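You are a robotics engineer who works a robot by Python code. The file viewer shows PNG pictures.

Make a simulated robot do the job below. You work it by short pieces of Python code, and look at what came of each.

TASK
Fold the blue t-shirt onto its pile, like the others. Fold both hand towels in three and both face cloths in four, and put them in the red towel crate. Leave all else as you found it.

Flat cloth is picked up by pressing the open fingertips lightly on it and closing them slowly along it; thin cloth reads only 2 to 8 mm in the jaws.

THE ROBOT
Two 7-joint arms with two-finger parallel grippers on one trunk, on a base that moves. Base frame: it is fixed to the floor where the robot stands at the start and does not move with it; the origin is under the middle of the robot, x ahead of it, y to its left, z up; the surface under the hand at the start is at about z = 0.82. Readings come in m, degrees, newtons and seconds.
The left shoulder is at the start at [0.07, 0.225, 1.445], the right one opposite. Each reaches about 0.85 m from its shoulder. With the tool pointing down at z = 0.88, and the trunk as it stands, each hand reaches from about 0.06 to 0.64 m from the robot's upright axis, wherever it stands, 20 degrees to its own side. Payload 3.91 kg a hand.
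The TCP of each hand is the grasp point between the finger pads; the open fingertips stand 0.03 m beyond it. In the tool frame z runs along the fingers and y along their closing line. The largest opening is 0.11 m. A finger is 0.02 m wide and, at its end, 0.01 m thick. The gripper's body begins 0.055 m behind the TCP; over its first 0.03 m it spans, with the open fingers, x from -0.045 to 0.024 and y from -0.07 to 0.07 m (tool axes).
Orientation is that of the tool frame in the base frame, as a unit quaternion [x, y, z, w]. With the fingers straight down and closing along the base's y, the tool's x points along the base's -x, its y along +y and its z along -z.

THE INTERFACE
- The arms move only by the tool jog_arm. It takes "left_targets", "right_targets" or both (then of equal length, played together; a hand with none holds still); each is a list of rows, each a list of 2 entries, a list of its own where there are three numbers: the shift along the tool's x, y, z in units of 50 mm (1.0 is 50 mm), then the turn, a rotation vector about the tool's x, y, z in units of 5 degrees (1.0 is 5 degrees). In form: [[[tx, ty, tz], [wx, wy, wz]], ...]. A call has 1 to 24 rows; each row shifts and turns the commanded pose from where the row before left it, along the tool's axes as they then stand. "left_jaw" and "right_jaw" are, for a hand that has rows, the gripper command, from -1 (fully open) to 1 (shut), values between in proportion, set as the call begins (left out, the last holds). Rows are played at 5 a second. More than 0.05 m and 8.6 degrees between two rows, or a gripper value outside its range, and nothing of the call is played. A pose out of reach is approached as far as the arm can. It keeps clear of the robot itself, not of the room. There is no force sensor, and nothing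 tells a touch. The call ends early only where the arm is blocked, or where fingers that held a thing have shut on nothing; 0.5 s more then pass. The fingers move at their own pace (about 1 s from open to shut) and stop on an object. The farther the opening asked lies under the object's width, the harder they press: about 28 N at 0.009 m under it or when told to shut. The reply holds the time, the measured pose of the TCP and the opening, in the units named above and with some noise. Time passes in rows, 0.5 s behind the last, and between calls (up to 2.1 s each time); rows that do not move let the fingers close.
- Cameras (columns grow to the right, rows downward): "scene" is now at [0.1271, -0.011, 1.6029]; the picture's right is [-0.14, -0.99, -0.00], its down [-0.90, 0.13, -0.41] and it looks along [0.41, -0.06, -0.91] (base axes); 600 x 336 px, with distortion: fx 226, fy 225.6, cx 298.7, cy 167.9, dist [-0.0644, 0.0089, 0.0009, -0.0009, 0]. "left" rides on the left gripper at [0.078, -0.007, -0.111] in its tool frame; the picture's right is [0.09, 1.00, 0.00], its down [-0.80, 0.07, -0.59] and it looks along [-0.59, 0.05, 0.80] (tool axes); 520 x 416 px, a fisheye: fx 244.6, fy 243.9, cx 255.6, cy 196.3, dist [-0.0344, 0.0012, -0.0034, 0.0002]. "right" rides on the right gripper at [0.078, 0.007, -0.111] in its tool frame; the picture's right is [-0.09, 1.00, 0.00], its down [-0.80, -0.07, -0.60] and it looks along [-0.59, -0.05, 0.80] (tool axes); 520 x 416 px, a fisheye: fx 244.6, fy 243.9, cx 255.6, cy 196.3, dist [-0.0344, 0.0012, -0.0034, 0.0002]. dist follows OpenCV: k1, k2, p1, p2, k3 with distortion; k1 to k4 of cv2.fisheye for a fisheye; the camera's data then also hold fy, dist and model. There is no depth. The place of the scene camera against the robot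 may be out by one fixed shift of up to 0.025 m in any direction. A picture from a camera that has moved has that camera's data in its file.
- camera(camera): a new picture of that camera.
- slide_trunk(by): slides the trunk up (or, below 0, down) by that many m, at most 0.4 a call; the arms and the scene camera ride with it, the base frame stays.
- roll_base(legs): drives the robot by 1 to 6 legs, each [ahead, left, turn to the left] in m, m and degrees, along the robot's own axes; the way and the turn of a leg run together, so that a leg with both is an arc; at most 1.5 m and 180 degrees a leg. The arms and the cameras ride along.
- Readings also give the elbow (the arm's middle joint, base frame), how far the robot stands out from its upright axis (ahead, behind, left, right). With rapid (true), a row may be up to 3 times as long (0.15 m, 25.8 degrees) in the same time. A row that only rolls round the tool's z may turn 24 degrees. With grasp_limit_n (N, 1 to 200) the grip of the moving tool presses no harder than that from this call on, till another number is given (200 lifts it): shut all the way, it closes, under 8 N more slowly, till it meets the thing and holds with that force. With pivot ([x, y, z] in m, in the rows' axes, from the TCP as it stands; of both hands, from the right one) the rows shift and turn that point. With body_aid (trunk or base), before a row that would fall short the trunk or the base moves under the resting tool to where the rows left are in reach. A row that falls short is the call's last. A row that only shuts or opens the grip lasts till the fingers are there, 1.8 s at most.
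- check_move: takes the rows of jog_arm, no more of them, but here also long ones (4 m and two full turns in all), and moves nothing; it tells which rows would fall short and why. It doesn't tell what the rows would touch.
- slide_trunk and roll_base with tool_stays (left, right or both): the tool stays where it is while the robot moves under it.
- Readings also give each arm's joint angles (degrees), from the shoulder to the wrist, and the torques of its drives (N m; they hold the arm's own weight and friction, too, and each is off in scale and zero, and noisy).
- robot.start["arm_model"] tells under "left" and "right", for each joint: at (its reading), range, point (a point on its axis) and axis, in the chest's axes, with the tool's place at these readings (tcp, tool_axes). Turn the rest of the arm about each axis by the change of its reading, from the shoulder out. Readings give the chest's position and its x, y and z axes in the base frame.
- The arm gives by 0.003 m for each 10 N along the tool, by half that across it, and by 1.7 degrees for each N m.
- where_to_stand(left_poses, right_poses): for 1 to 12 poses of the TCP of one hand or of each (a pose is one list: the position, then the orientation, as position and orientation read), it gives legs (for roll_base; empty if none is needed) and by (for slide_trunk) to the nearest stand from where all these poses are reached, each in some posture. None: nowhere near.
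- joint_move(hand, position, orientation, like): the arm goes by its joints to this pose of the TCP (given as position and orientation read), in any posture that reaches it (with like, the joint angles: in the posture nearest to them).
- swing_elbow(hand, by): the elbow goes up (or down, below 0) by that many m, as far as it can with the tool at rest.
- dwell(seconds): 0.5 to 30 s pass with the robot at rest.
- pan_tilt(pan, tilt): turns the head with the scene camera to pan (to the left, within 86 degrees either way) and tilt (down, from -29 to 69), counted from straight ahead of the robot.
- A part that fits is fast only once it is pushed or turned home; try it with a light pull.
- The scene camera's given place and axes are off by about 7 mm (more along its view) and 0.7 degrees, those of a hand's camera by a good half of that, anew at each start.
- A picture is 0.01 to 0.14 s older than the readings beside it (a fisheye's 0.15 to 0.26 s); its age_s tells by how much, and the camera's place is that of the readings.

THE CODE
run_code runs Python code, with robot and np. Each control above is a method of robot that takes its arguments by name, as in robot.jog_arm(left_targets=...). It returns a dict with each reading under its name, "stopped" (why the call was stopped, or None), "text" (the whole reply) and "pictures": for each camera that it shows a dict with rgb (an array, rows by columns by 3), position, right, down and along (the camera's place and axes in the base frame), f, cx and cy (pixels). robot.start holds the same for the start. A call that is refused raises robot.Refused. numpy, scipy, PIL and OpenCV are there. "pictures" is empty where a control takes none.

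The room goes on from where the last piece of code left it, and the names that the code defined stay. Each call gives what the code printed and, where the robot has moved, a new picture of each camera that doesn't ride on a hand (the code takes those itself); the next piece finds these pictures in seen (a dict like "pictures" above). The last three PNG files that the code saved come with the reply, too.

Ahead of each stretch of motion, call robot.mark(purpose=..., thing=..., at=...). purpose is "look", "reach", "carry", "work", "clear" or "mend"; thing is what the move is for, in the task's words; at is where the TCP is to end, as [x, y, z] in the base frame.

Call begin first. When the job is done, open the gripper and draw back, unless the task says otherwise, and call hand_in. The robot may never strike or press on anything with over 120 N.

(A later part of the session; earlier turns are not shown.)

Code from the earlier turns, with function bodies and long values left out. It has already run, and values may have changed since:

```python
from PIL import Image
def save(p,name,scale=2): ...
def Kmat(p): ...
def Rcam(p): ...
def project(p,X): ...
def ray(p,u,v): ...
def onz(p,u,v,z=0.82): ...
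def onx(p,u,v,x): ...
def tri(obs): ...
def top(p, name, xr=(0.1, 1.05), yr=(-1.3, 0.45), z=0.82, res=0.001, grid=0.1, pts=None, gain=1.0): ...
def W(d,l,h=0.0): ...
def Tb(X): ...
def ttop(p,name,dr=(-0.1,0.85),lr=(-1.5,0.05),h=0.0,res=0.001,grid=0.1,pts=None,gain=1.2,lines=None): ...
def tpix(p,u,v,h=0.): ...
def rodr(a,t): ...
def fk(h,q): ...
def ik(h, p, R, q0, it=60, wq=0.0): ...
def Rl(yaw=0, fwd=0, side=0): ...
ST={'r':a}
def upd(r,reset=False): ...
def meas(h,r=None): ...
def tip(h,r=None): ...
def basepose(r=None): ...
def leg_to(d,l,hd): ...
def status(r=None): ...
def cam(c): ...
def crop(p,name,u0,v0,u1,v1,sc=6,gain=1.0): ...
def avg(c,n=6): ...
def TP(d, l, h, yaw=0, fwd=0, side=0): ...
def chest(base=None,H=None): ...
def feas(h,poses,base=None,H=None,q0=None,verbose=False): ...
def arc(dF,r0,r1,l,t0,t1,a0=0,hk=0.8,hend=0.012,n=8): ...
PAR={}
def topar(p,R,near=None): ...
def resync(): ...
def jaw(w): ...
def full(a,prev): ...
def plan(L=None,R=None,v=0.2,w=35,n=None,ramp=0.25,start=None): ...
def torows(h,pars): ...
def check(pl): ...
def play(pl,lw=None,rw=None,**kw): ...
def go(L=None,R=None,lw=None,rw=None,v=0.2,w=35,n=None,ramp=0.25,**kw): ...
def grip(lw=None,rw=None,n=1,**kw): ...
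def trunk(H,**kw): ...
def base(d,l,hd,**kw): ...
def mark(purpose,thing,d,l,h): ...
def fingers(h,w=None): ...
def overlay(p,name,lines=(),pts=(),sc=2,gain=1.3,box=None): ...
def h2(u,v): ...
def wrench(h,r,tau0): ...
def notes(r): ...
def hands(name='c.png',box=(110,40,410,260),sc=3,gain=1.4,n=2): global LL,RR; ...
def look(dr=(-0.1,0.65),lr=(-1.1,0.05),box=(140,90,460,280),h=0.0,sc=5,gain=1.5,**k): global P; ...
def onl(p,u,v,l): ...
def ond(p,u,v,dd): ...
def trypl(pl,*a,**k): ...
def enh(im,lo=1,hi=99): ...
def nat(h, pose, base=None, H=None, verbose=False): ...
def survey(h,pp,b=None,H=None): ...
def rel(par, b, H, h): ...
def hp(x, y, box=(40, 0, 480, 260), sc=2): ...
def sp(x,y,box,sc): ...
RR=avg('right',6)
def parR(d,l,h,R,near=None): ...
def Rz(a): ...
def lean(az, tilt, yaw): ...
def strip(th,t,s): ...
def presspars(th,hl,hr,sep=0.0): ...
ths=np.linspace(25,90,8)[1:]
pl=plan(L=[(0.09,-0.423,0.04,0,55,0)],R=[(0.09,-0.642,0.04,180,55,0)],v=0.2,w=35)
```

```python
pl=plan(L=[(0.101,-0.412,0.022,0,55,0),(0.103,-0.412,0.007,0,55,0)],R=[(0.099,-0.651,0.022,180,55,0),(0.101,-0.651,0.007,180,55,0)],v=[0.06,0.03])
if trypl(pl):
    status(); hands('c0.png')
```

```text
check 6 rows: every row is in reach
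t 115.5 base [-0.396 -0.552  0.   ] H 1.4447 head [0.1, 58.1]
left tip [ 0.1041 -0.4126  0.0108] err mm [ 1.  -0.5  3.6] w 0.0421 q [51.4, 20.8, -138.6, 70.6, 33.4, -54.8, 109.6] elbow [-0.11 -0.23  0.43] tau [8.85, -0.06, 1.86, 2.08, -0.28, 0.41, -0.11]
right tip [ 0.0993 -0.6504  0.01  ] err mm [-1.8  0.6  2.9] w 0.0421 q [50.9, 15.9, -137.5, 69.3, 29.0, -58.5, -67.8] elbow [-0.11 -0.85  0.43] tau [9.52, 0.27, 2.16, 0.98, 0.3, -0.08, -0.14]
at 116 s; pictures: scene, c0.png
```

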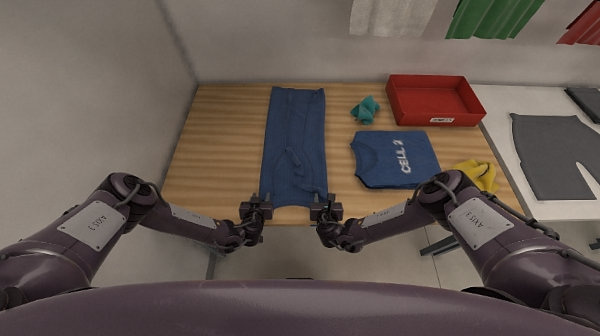

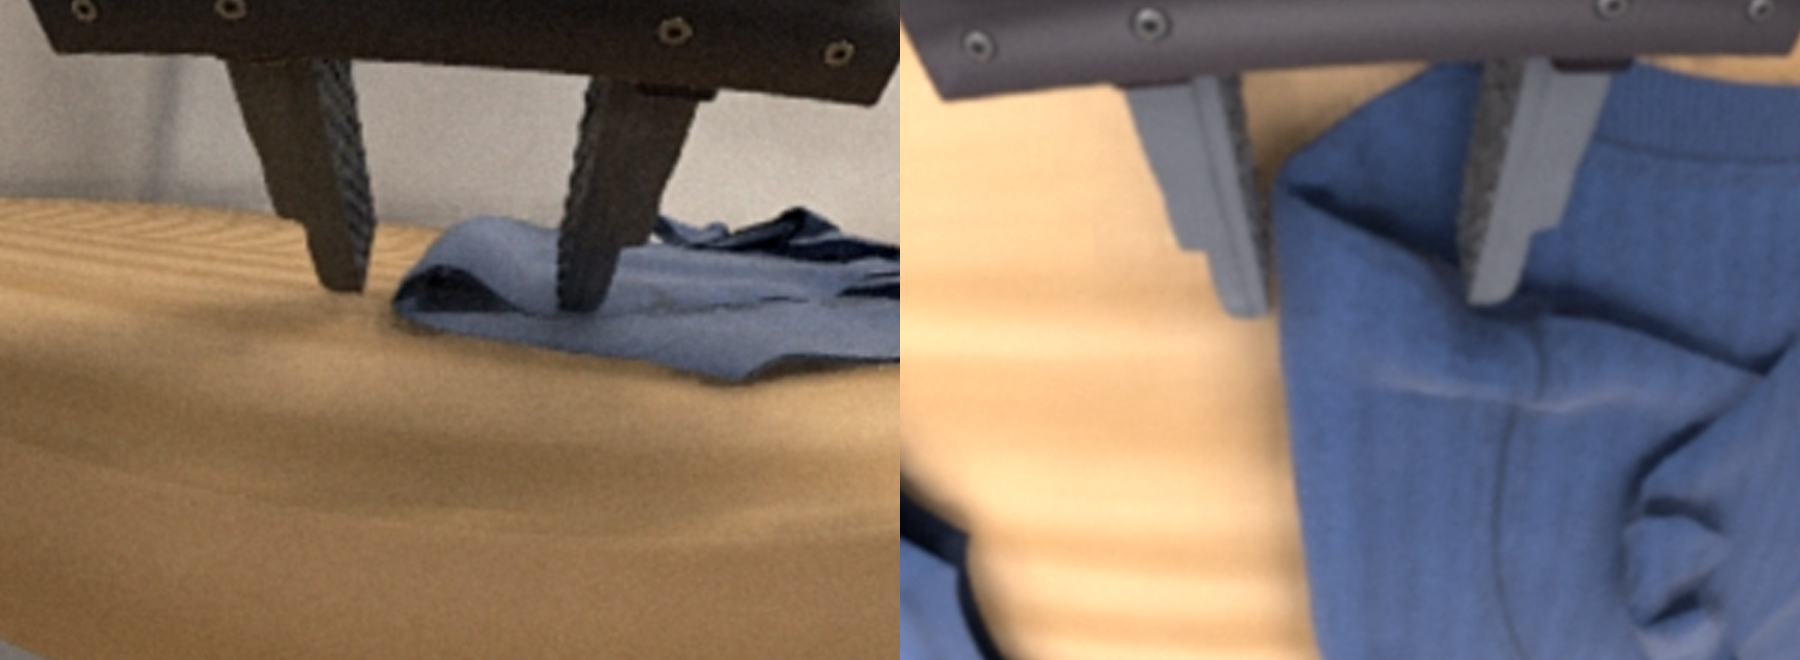

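```python
mark('work','blue t-shirt',0.103,-0.426,0.008)
def pinch(dl=None,dr=None,n=6,lim=7):
    pl={}
    for h,dv in(('left',dl),('right',dr)):
        if dv is None: continue
        dv=np.array(list(dv)+[0]*(6-len(dv)),float)
        pl[h]=np.array([PAR[h]+dv*u for u in np.clip((np.arange(n+2))/n,0,1)])
    return play(pl,0 if dl is not None else None,0 if dr is not None else None,grasp_limit_n=lim)
pinch((0,-0.014,0.001),(0,0.012,0.0005)); status(); hands()
```

```text
t 120.5 base [-0.396 -0.552  0.   ] H 1.4442 head [0.1, 58.1]
left tip [ 0.1054 -0.4246  0.0112] err mm [2.2 1.3 2.9] w 0.006 q [45.2, 22.5, -128.5, 69.1, 37.5, -51.8, 97.8] elbow [-0.13 -0.23  0.42] tau [8.45, -1.55, 1.97, 3.49, 0.09, 0.49, 0.07]
right tip [ 0.1001 -0.6389  0.0102] err mm [-1.  -0.   2.6] w 0.0057 q [45.3, 17.6, -129.0, 67.7, 34.5, -55.2, -80.1] elbow [-0.13 -0.85  0.41] tau [9.59, -0.05, 2.8, 2.12, 0.65, 0.1, -0.01]
at 121 s; pictures: scene, c.png
```

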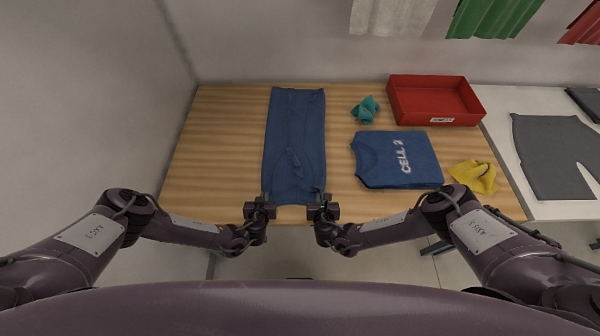

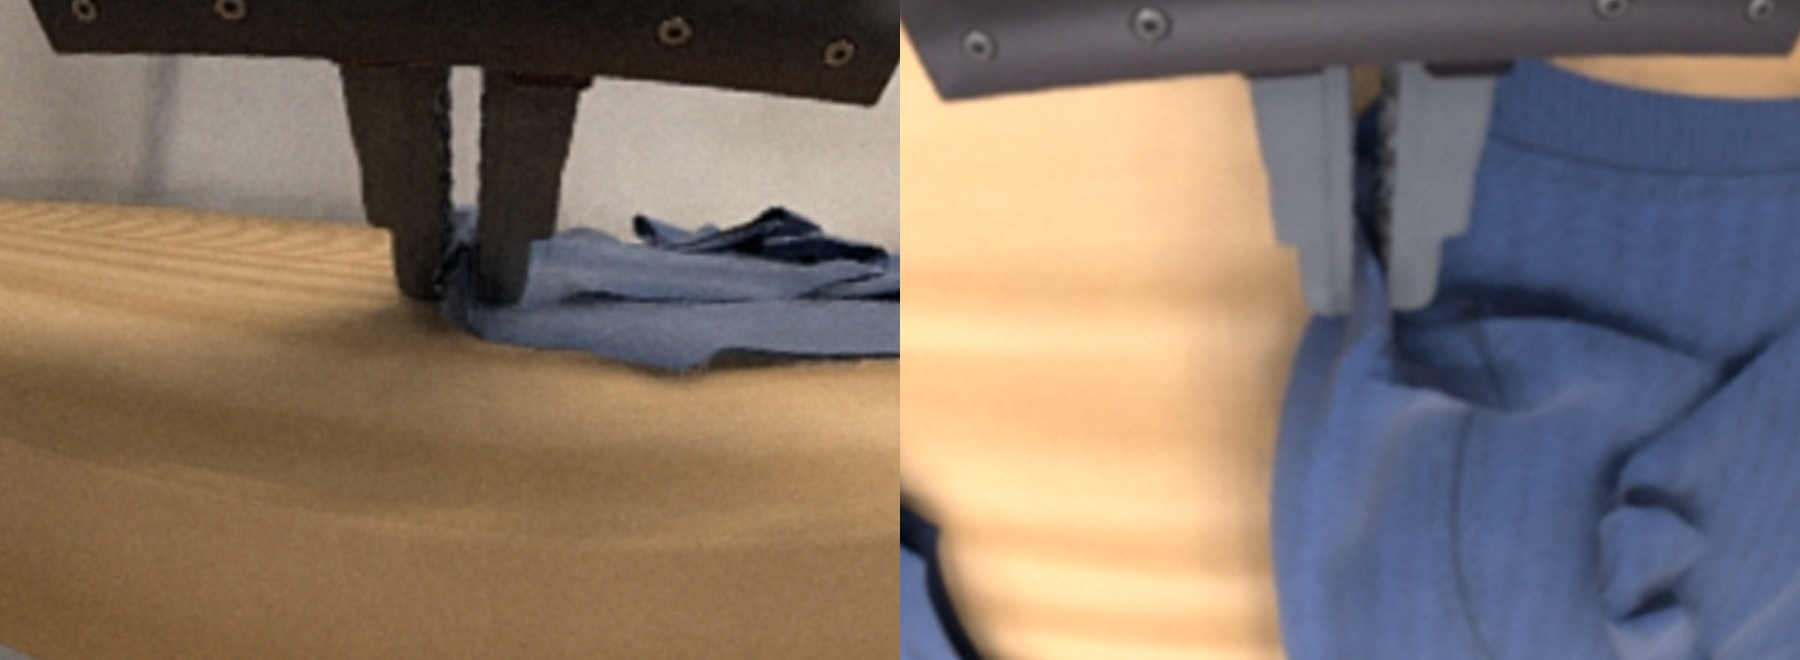

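```python
mark('work','blue t-shirt',0.0,-0.426,0.35)
wp=[(0.098,0.045,52),(0.06,0.18,38),(0.005,0.35,20)]
pl=plan(L=[(d,-0.425,h,0,t,0) for d,h,t in wp],R=[(d,-0.64,h,180,t,0) for d,h,t in wp],v=[0.07,0.15,0.15],w=25)
if trypl(pl,0,0,grasp_limit_n=30):
    status(); print(ST['r']['stands out']); hands(box=(0,0,520,300),sc=2); look(dr=(-0.05,0.8),box=(160,70,480,290),sc=4)
```

```text
check 17 rows: left hand would fall short: row 16, 17 (row 16: the arm would meet the robot's body; short by 0.016 m and 2.0 degrees; the last pose is in reach with the trunk moved by -0.05 m; with body_aid the robot looks for a place from which the rows are in reach)
at 121 s; pictures: scene
```

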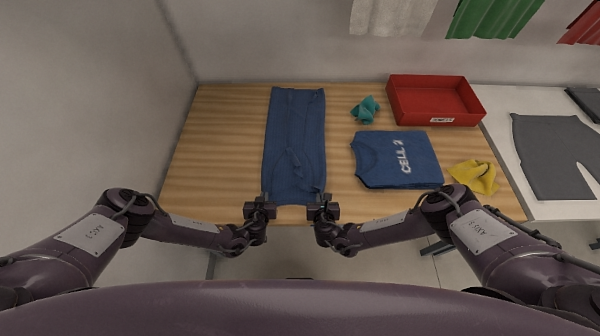

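```python
for e in[(0.005,0.35,10),(0.02,0.36,15),(0.02,0.36,30),(0.03,0.37,22)]:
    wp=[(0.098,0.045,52),(0.065,0.18,36),e]
    pl=plan(L=[(d,-0.425,h,0,t,0) for d,h,t in wp],R=[(d,-0.64,h,180,t,0) for d,h,t in wp],v=[0.07,0.15,0.15],w=25); print(e); check(pl)
```

```text
(0.005, 0.35, 10)
check 17 rows: left hand would fall short: row 15 (row 15: joint 5, 7 at its end (1 is at the shoulder); short by 0.01 m and 1.0 degrees; another posture of the arm reaches the last pose; with body_aid the robot looks for a place from which the rows are in reach)
(0.02, 0.36, 15)
check 17 rows: left hand would fall short: row 15 (row 15: joint 5, 7 at its end (1 is at the shoulder); short by 0.019 m and 2.0 degrees; another posture of the arm reaches the last pose; with body_aid the robot looks for a place from which the rows are in reach)
(0.02, 0.36, 30)
check 17 rows: every row is in reach
(0.03, 0.37, 22)
check 17 rows: left hand would fall short: row 15, 16, 17 (row 15: the arm would meet the robot's body; short by 0.018 m and 1.0 degrees; another posture of the arm reaches the last pose; with body_aid the robot looks for a place from which the rows are in reach)
at 121 s; pictures: scene
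```

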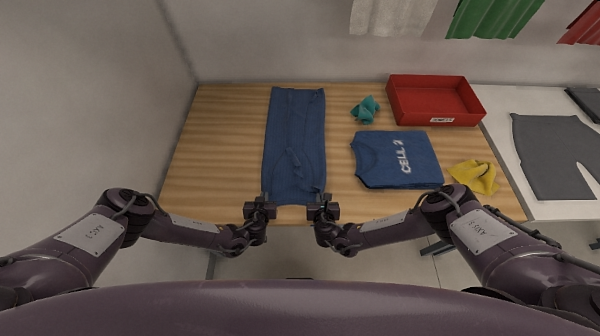

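```python
wp=[(0.098,0.045,52),(0.065,0.18,40),(0.02,0.36,30)]
pl=plan(L=[(d,-0.425,h,0,t,0) for d,h,t in wp],R=[(d,-0.64,h,180,t,0) for d,h,t in wp],v=[0.07,0.15,0.15],w=25)
if trypl(pl,0,0,grasp_limit_n=30):
    status(); print(ST['r']['stands out']); hands(box=(0,0,520,300),sc=2); look(dr=(-0.05,0.8),box=(160,70,480,290),sc=4)
```

```text
check 17 rows: every row is in reach
t 125.5 base [-0.396 -0.552  0.   ] H 1.4437 head [0.1, 58.1]
left tip [ 0.0211 -0.4245  0.3602] err mm [1.1 0.6 0.2] w 0.0046 q [-4.5, 11.8, -21.2, 141.3, -10.4, -105.0, 34.0] elbow [-0.33 -0.27  0.33] tau [7.22, -0.9, 1.14, 7.97, 0.38, 0.44, 0.09]
right tip [ 0.0185 -0.6396  0.3601] err mm [-1.5  0.4  0.1] w 0.0056 q [-4.6, -4.4, -18.2, 137.3, -43.5, -110.1, -125.4] elbow [-0.33 -0.75  0.32] tau [6.84, -2.79, -0.76, 6.07, 0.35, 0.17, -0.02]
[0.42, 0.26, 0.35, 0.28]
at 126 s; pictures: scene, t0.png, s.png
```

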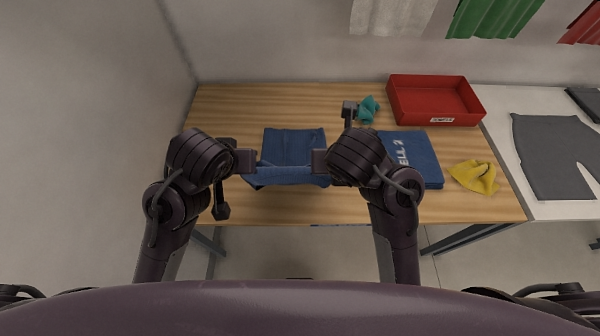

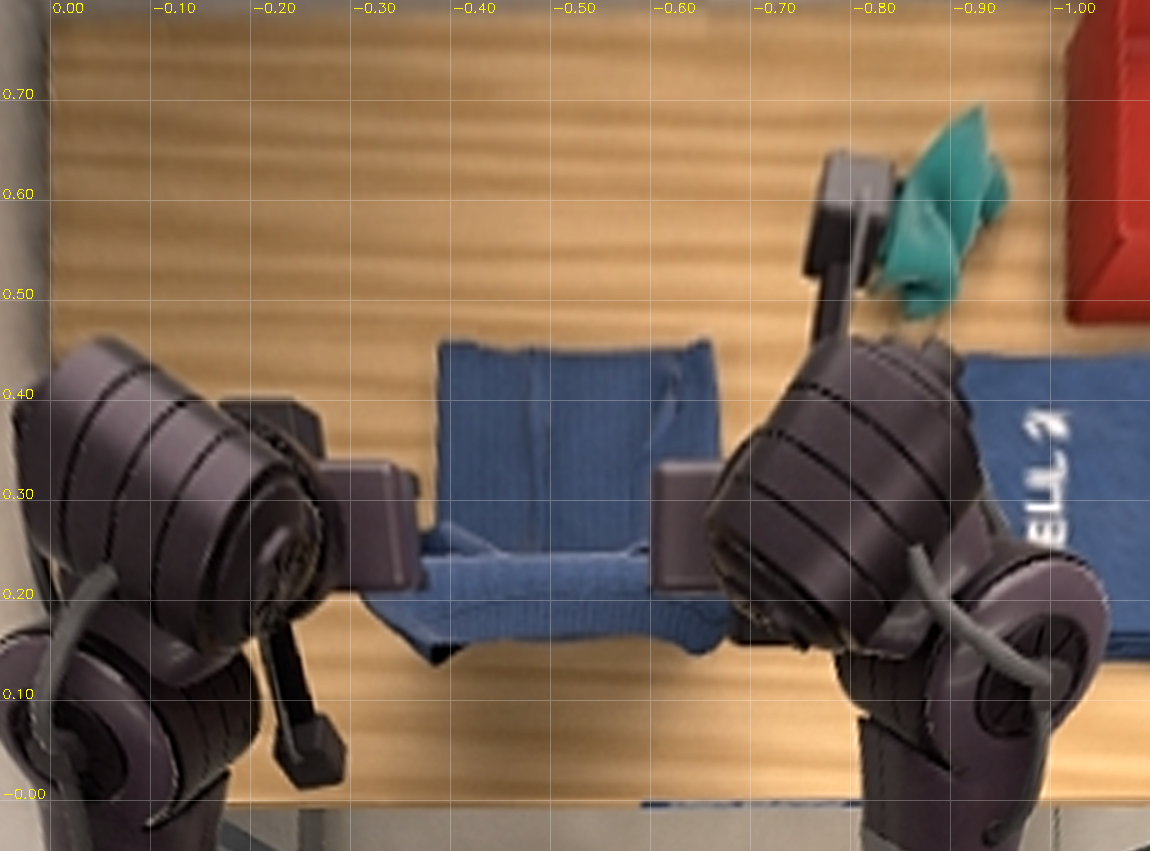

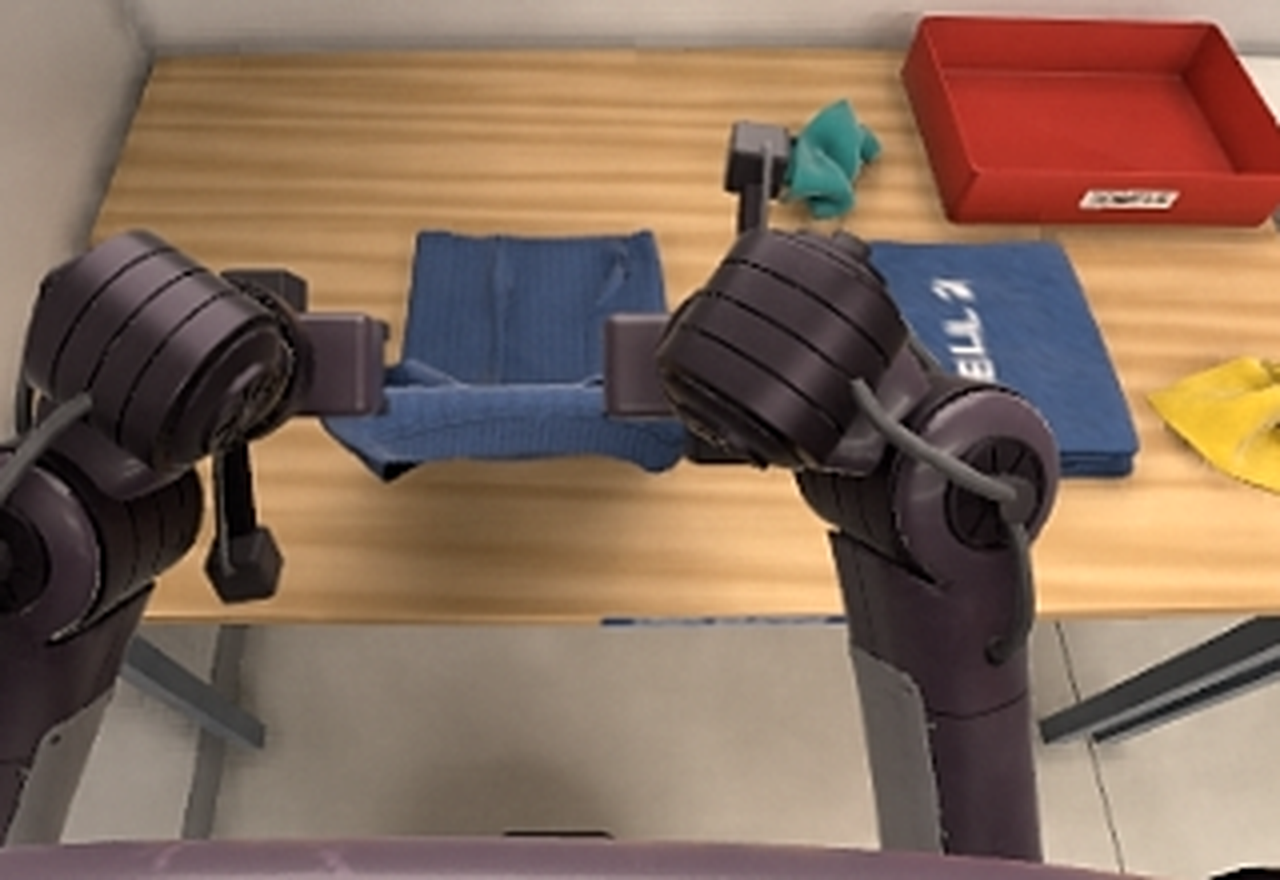

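View /workdir/runs/start0/c.png

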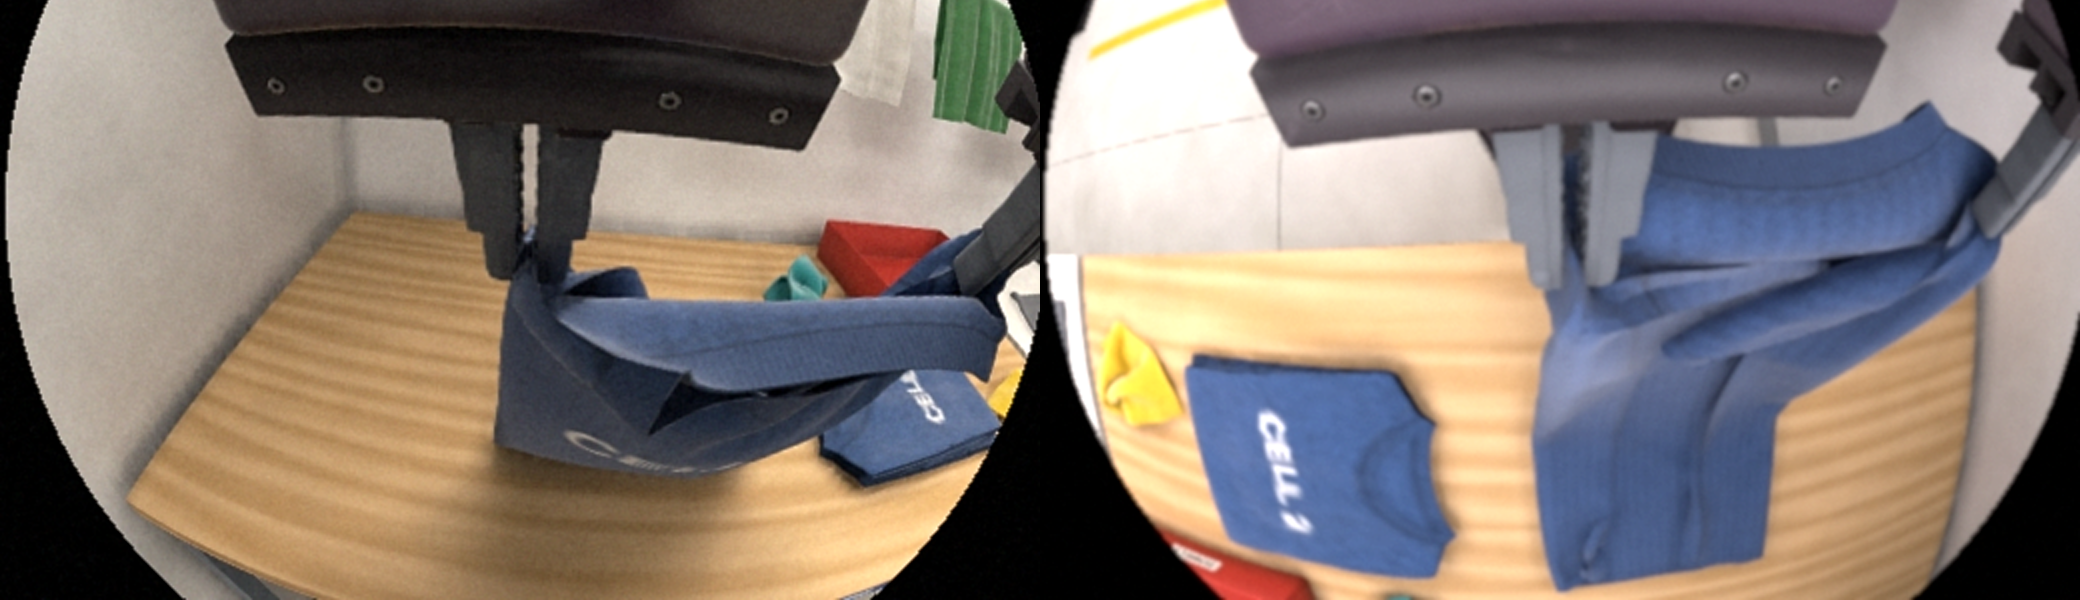

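```python
B2=(0,0,520,300)
print(tpix(*hp(1563,590,B2,2),0.005).round(3),tpix(*hp(1763,557,B2,2),0.005).round(3))
mark('work','blue t-shirt',0.42,-0.426,0.025)
wp=[(0.135,0.295,28),(0.27,0.165,22)]
pl=plan(L=[(d,-0.425,h,0,t,0) for d,h,t in wp],R=[(d,-0.64,h,180,t,0) for d,h,t in wp],v=0.14,w=25)
if trypl(pl):
    status()
    base(-0.125,-0.585,0,tool_stays='both'); status()
    hands(box=(0,0,520,300),sc=2)
    for H in(1.444,1.38,1.33):
      for t1 in(-20,-30):
        wp=[(0.345,0.095,5),(0.41,0.03,t1)]
        survey('left',[(d,-0.425,h,0,t,0) for d,h,t in wp],None,H)
```

```text
[ 0.444 -0.662  0.005] [ 0.451 -0.394  0.005]
check 14 rows: every row is in reach
t 129.4 base [-0.396 -0.552  0.   ] H 1.4438 head [0.1, 58.1]
left tip [ 0.2706 -0.4255  0.1653] err mm [ 0.4 -0.5  0.2] w 0.0046 q [28.5, 0.9, -16.2, 66.4, -8.2, -71.6, 24.0] elbow [-0.16 -0.33  0.37] tau [18.9, -3.16, 1.3, 9.33, 0.3, 0.41, 0.01]
right tip [ 0.2693 -0.6404  0.166 ] err mm [-0.9 -0.3  1. ] w 0.0056 q [36.6, 5.9, -29.1, 60.9, -32.2, -67.5, -122.3] elbow [-0.13 -0.8   0.39] tau [17.75, -1.74, 2.65, 6.7, 0.58, 0.23, -0.1]
t 135.6 base [-0.117 -0.586  0.1  ] H 1.4437 head [0.1, 58.1]
left tip [ 0.2784 -0.4256  0.1646] err mm [0. 0. 0.] w 0.0046 q [-20.8, 19.2, -18.6, 122.7, -3.8, -76.5, 30.3] elbow [-0.13 -0.27  0.35] tau [4.9, 0.04, 1.75, 9.73, 0.26, 0.26, 0.02]
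right tip [ 0.2766 -0.6403  0.1659] err mm [0. 0. 0.] w 0.0056 q [2.6, 24.0, -42.7, 114.9, -31.5, -83.8, -100.9] elbow [-0.02 -0.92  0.34] tau [6.42, -0.74, 2.86, 7.38, 0.36, -0.07, -0.09]
None 1.444 left err [0. 0.] q1 [-0. 49.] q3 [-12.  -2.] q4 [92. 10.] q5 [5. 0.] q6 [-87. -78.] q7 [6. 6.] elb [[-0.03, -0.36, 0.32], [0.19, -0.39, 0.44]]
None 1.444 left err [ 0. 27.] q1 [-0. 50.] q3 [-12.  -1.] q4 [92.  7.] q5 [5. 0.] q6 [-87. -82.] q7 [6. 5.] elb [[-0.03, -0.36, 0.32], [0.2, -0.39, 0.45]]
None 1.38 left err [0. 0.] q1 [ 1. 34.] q3 [-11.  -4.] q4 [101.  45.] q5 [2. 3.] q6 [-97. -99.] q7 [9. 4.] elb [[-0.02, -0.36, 0.26], [0.14, -0.39, 0.32]]
None 1.38 left err [0. 2.] q1 [ 1. 55.] q3 [-11.  -0.] q4 [101.   7.] q5 [2. 0.] q6 [-97. -92.] q7 [9. 6.] elb [[-0.02, -0.36, 0.26], [0.21, -0.39, 0.41]]
None 1.33 left err [0. 0.] q1 [ 3. 32.] q3 [-11.  -4.] q4 [107.  56.] q5 [2. 2.] q6 [-105. -108.] q7 [10.  5.] elb [[-0.01, -0.36, 0.21], [0.13, -0.39, 0.27]]
None 1.33 left err [0. 0.] q1 [ 3. 43.] q3 [-11.  -3.] q4 [107.  36.] q5 [2. 3.] q6 [-105. -110.] q7 [10.  3.] elb [[-0.01, -0.36, 0.21], [0.17, -0.39, 0.3]]
at 136 s; pictures: scene
```

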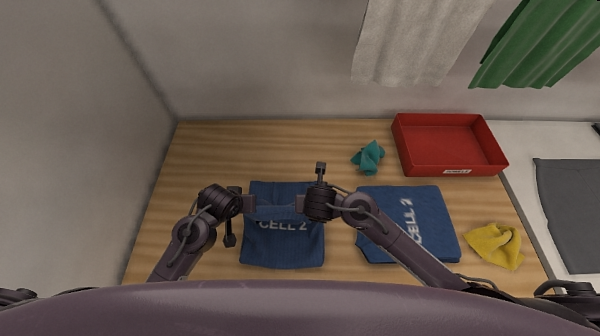

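```python
trunk(1.365,tool_stays='both'); status()
for t1 in(-29,-25,-20):
    wp=[(0.345,0.098,3),(0.412,0.032,t1)]
    pl=plan(L=[(d,-0.424,h,0,t,0) for d,h,t in wp],R=[(d,-0.641,h,180,t,0) for d,h,t in wp],v=0.1,w=22)
    if trypl(pl): break
status(); hands(box=(0,0,520,300),sc=2); look(dr=(-0.05,0.6),box=(160,100,480,300),sc=4,h=0.01)
```

```text
t 137.6 base [-0.117 -0.586  0.1  ] H 1.3673 head [0.1, 58.1]
left tip [ 0.2779 -0.4261  0.165 ] err mm [0. 0. 0.] w 0.0046 q [-19.4, 13.2, -14.7, 132.8, -6.0, -89.7, 25.8] elbow [-0.13 -0.3   0.26] tau [4.4, -1.24, 1.36, 8.98, 0.18, 0.37, 0.0]
right tip [ 0.2761 -0.6404  0.1663] err mm [0. 0. 0.] w 0.0056 q [-4.4, 11.5, -30.6, 124.4, -34.3, -97.5, -113.7] elbow [-0.05 -0.86  0.25] tau [6.52, -1.41, 1.08, 6.78, 0.36, 0.05, 0.03]
check 15 rows: left hand would fall short: row 8, 9, 10, 11, 12, 13, 14 (row 8: the arm would meet the robot's body; short by 0.014 m and 4.0 degrees; another posture of the arm reaches the last pose; with body_aid the robot looks for a place from which the rows are in reach)
right hand would fall short: row 10, 11, 12, 13, 14 (row 10: the arm would meet the robot's body; short by 0.015 m and 4.0 degrees; the last pose is in reach with the trunk moved by -0.05 m; with body_aid the robot looks for a place from which the rows are in reach)
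check 14 rows: left hand would fall short: row 8, 9, 10, 11, 12, 13, 14 (row 8: the arm would meet the robot's body; short by 0.014 m and 3.0 degrees; another posture of the arm reaches the last pose; with body_aid the robot looks for a place from which the rows are in reach)
right hand would fall short: row 10, 11, 12, 13 (row 10: the arm would meet the robot's body; short by 0.017 m and 4.0 degrees; another posture of the arm reaches the last pose; with body_aid the robot looks for a place from which the rows are in reach)
check 13 rows: right hand would fall short: row 9, 10, 11, 12, 13 (row 9: the arm would meet the robot's body; short by 0.01 m and 2.0 degrees; another posture of the arm reaches the last pose; with body_aid the robot looks for a place from which the rows are in reach)
t 137.6 base [-0.117 -0.586  0.1  ] H 1.3673 head [0.1, 58.1]
left tip [ 0.2779 -0.4261  0.165 ] err mm [0. 0. 0.] w 0.0046 q [-19.4, 13.2, -14.7, 132.8, -6.0, -89.7, 25.8] elbow [-0.13 -0.3   0.26] tau [4.4, -1.24, 1.36, 8.98, 0.18, 0.37, 0.0]
right tip [ 0.2761 -0.6404  0.1663] err mm [0. 0. 0.] w 0.0056 q [-4.4, 11.5, -30.6, 124.4, -34.3, -97.5, -113.7] elbow [-0.05 -0.86  0.25] tau [6.52, -1.41, 1.08, 6.78, 0.36, 0.05, 0.03]
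at 138 s; pictures: scene, t0.png, s.png
```

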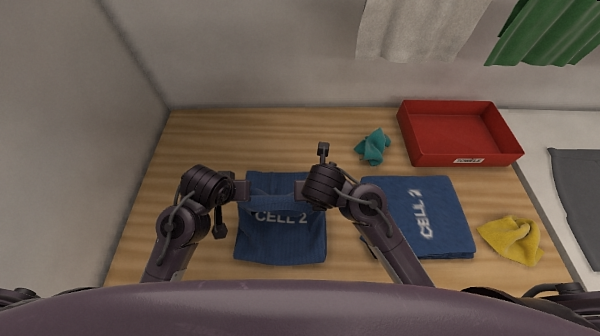

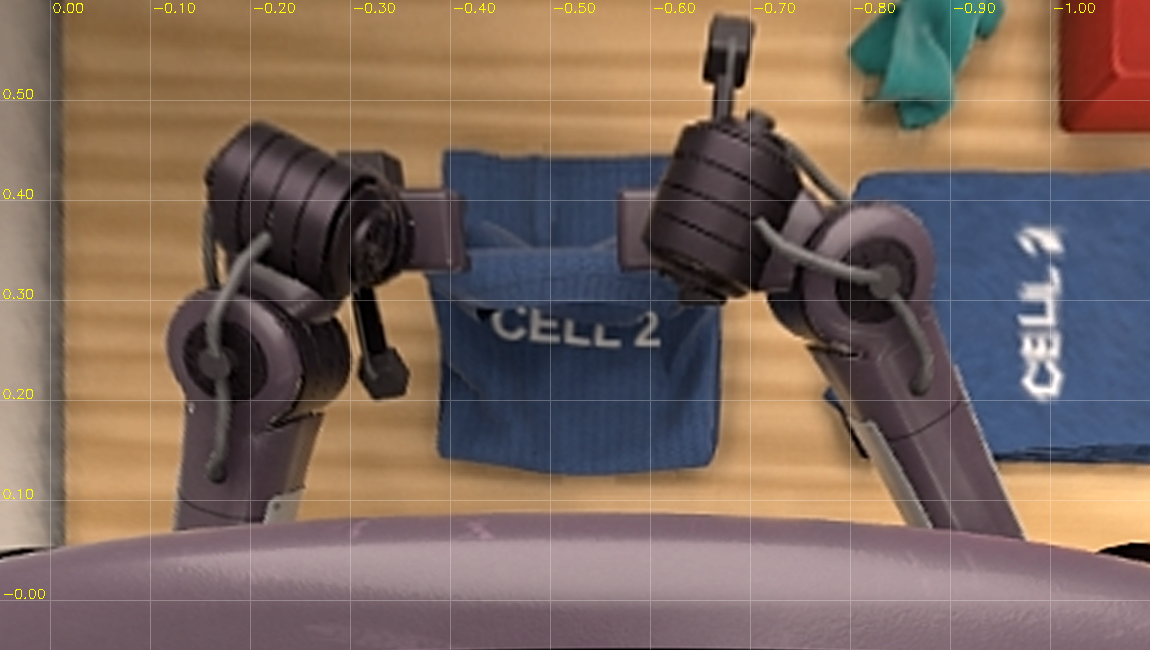

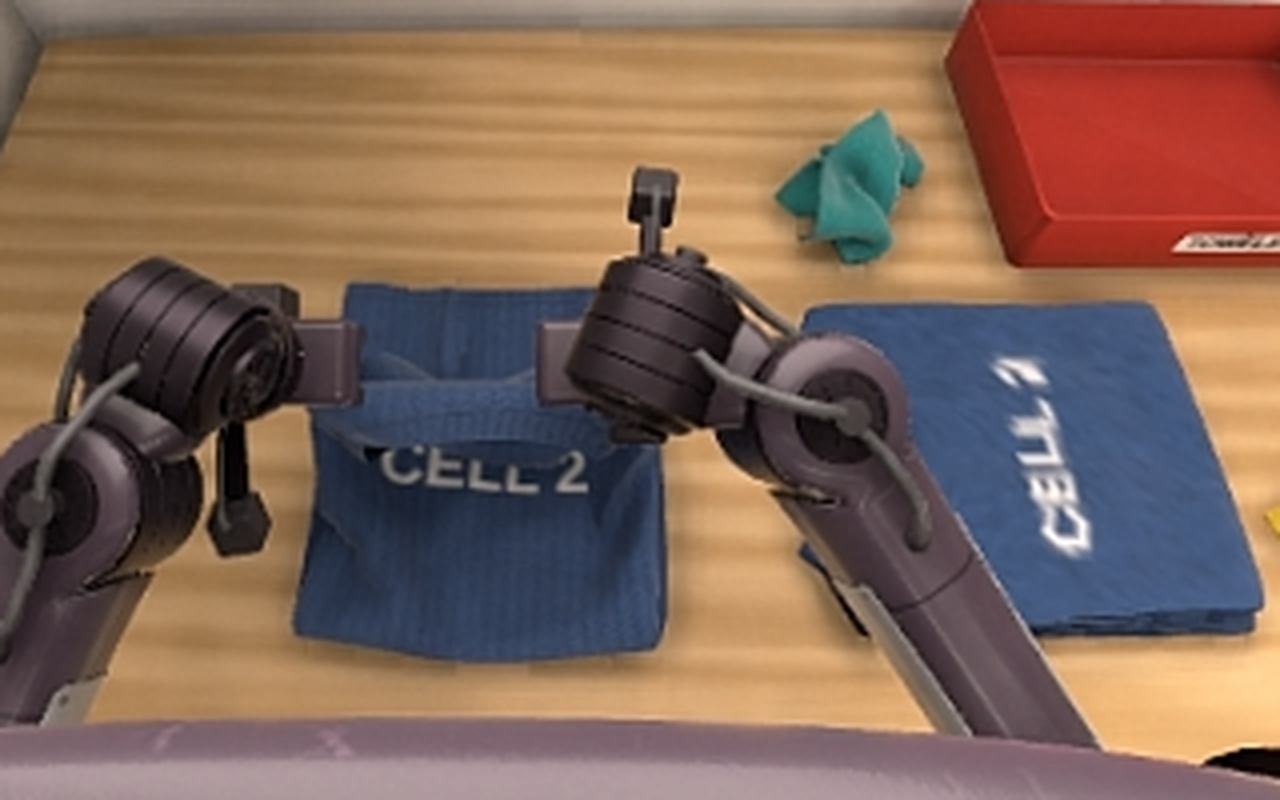

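```python
done=False
for tm,t1 in[((12,-5),-26),((14,0),-22),((14,2),-17),((14,4),-12)]:
    wp=[(0.345,0.098,tm[0]),(0.395,0.048,tm[1]),(0.414,0.03,t1)]
    pl=plan(L=[(d,-0.424,h,0,t,0) for d,h,t in wp],R=[(d,-0.641,h,180,t,0) for d,h,t in wp],v=0.1,w=22)
    if trypl(pl): done=True; break
if done:
    status(); hands(box=(0,0,520,300),sc=2); look(dr=(-0.05,0.6),box=(160,100,480,300),sc=4,h=0.01)
```

```text
check 17 rows: every row is in reach
NOTE ["stopped in row 14 (left hand): the arm was blocked (arm near the robot's body); the commanded pose is now the measured one"]
STOPPED stopped in row 14 (left hand): the arm was blocked (arm near the robot's body); the commanded pose is now the measured one
Traceback (most recent call last):
  File "code56", line 6, in <module>
    if trypl(pl): done=True; break
       ~~~~~^^^^
  File "code24", line 6, in trypl
    play(pl,*a,**k); return True
    ~~~~^^^^^^^^^^^
  File "code9", line 67, in play
    print('STOPPED',r.get('stopped')); resync(); raise RuntimeError('stopped')
                                                 ^^^^^^^^^^^^^^^^^^^^^^^^^^^^^
RuntimeError: stopped
at 142 s; pictures: scene
```

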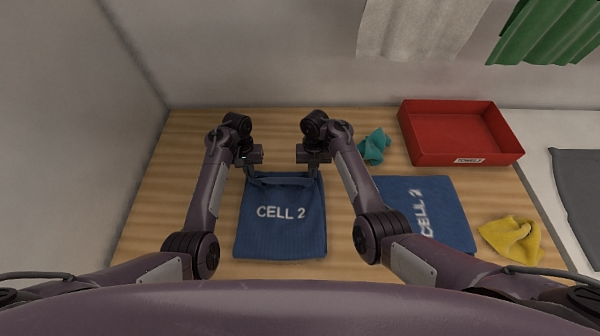

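```python
status(); print(PAR); hands(box=(0,0,520,300),sc=2); look(dr=(0.05,0.55),lr=(-0.8,-0.25),res=0.0005,grid=0.05,box=(200,100,400,280),sc=6,h=0.01)
```

```text
t 141.8 base [-0.117 -0.586  0.1  ] H 1.3649 head [0.1, 58.1]
left tip [ 0.401  -0.4232  0.041 ] err mm [0. 0. 0.] w 0.0046 q [23.0, -5.0, 1.6, 66.7, -25.0, -101.7, 26.1] elbow [ 0.09 -0.39  0.28] tau [16.84, -2.15, -0.51, 8.9, 0.16, -0.12, 0.06]
right tip [ 0.4011 -0.6404  0.0404] err mm [0. 0. 0.] w 0.0056 q [30.3, -11.1, -4.2, 53.5, -43.3, -98.0, -126.6] elbow [ 0.12 -0.75  0.3 ] tau [16.68, -3.12, -0.57, 6.7, -0.04, -0.15, -0.09]
{'left': array([  0.40102895,  -0.42322304,   0.04095749,   0.03783036,
       -11.06284824,  -0.0412726 ]), 'right': array([ 4.01111278e-01, -6.40356452e-01,  4.03816811e-02,  1.80028938e+02,
       -1.13010057e+01, -6.27944421e-02])}
at 142 s; pictures: t0.png, s.png
```

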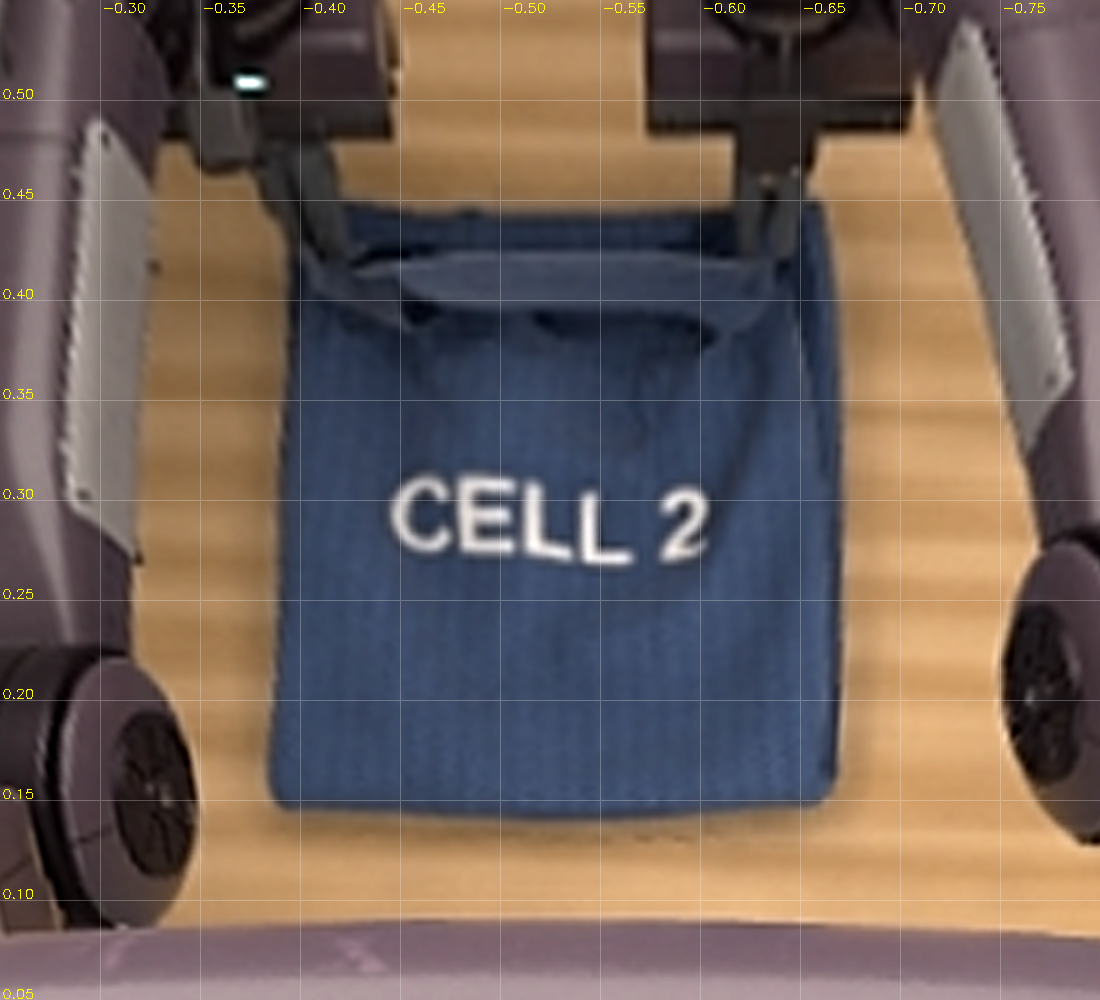

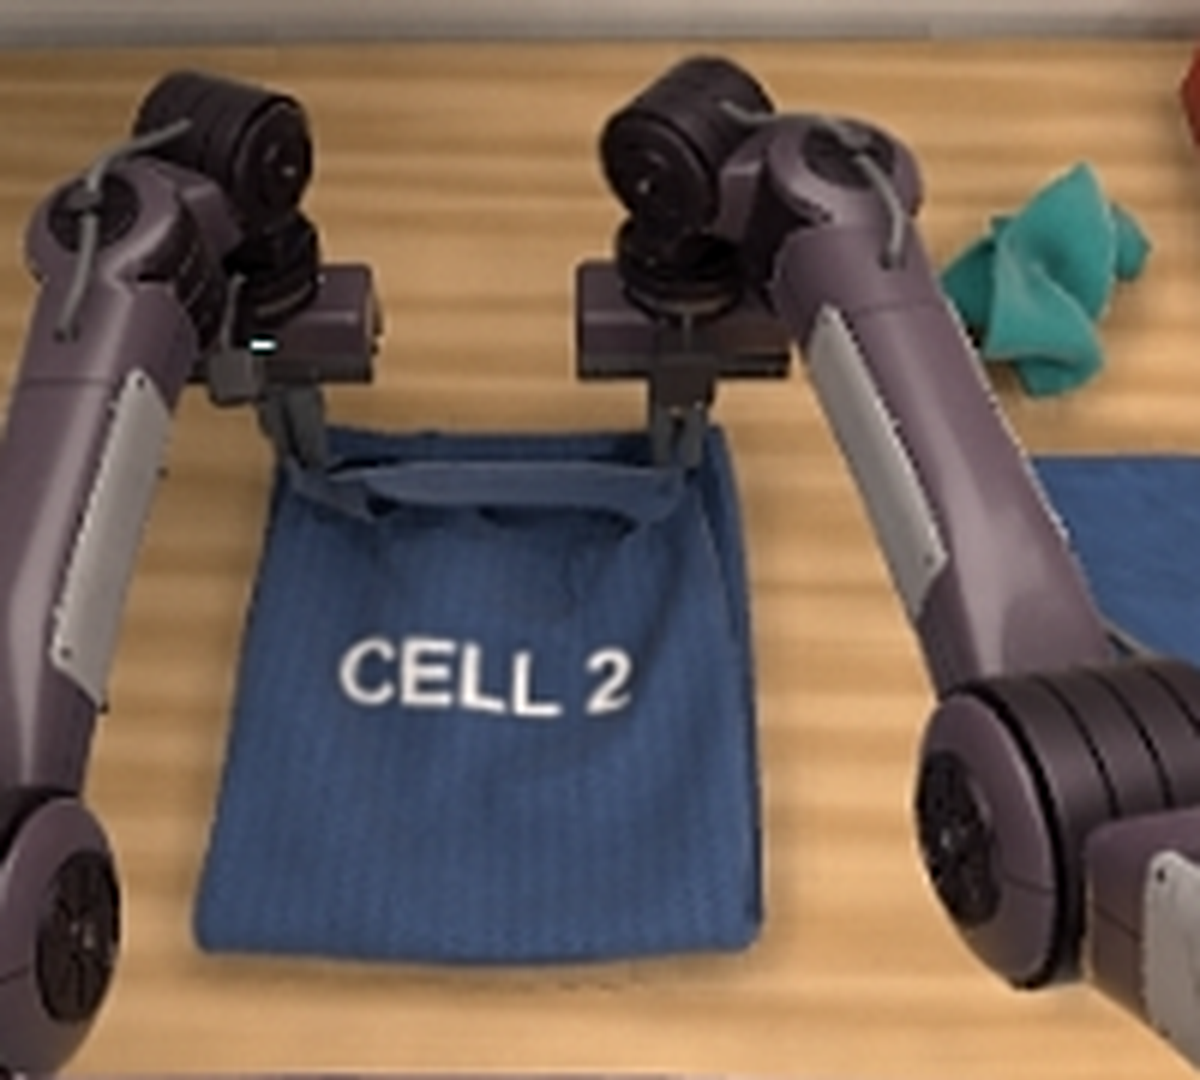

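View /workdir/runs/start0/c.png

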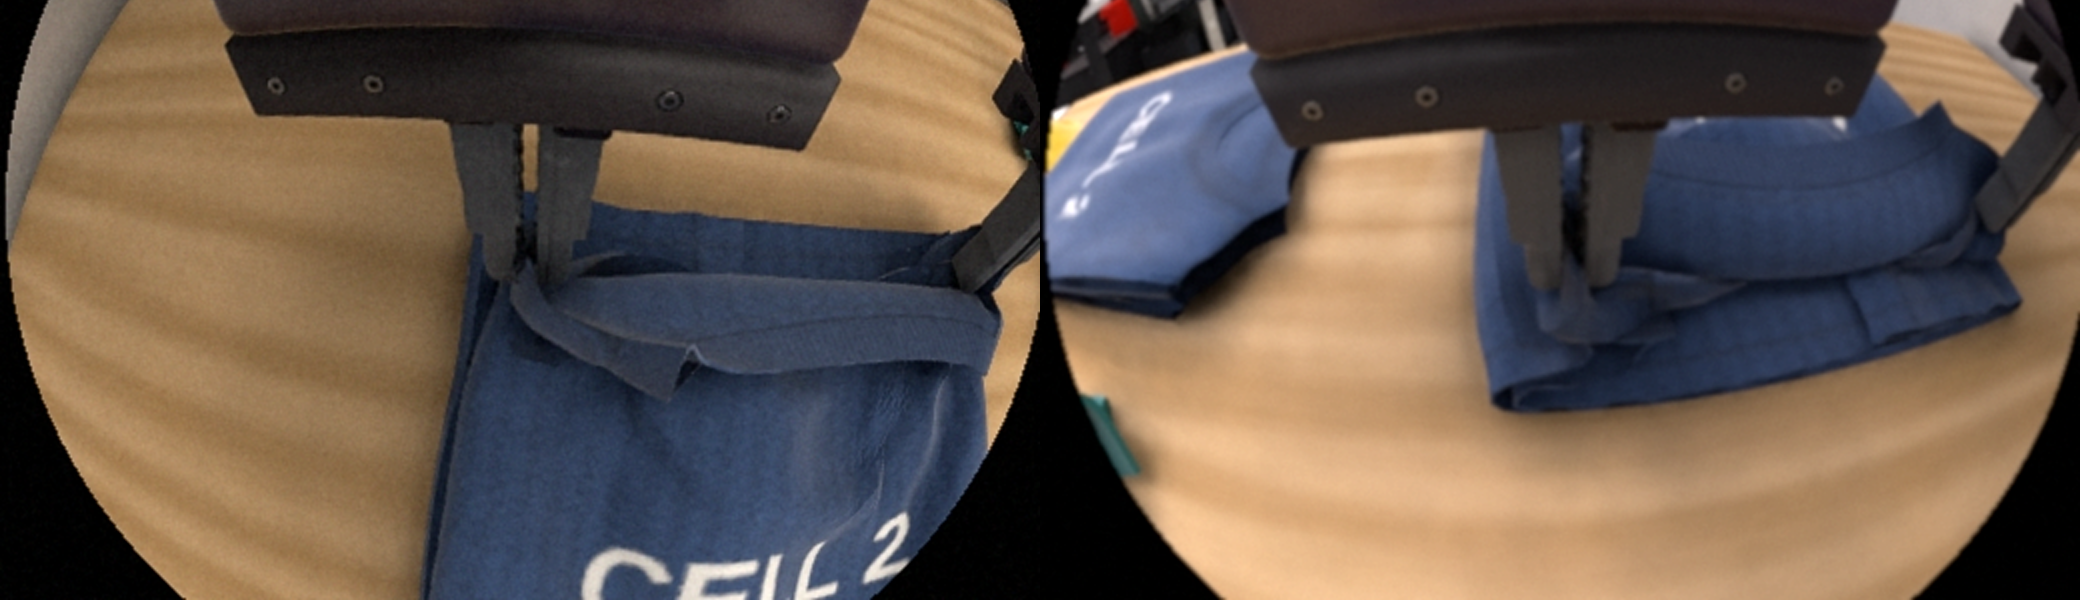

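```python
pl=plan(L=[(0.423,-0.42,0.024,0,-10,0)],R=[(0.423,-0.645,0.024,180,-10,0)],v=0.05)
if trypl(pl):
    mark('clear','blue t-shirt',0.43,-0.42,0.06)
    grip(0.03,0.03); status(); hands(box=(0,0,520,300),sc=2); look(dr=(0.05,0.55),lr=(-0.8,-0.25),res=0.0005,grid=0.05,box=(200,100,400,280),sc=6,h=0.01)
    Image.open('c.png').save('c1.png')
```

```text
check 4 rows: every row is in reach
t 144.4 base [-0.117 -0.586  0.1  ] H 1.3648 head [0.1, 58.1]
left tip [ 0.4249 -0.4198  0.0228] err mm [ 2.   0.2 -1.2] w 0.0295 q [27.3, -3.1, -0.5, 58.2, -23.5, -95.9, 26.0] elbow [ 0.11 -0.38  0.29] tau [16.48, -1.75, -0.41, 9.41, -0.09, -0.16, 0.0]
right tip [ 0.4255 -0.6465  0.0225] err mm [ 2.6 -1.5 -1.5] w 0.0295 q [35.7, -8.6, -8.0, 44.0, -40.0, -90.4, -128.2] elbow [ 0.14 -0.76  0.32] tau [16.21, -3.51, -0.2, 6.71, -0.2, -0.18, -0.01]
at 145 s; pictures: scene, t0.png, s.png
```

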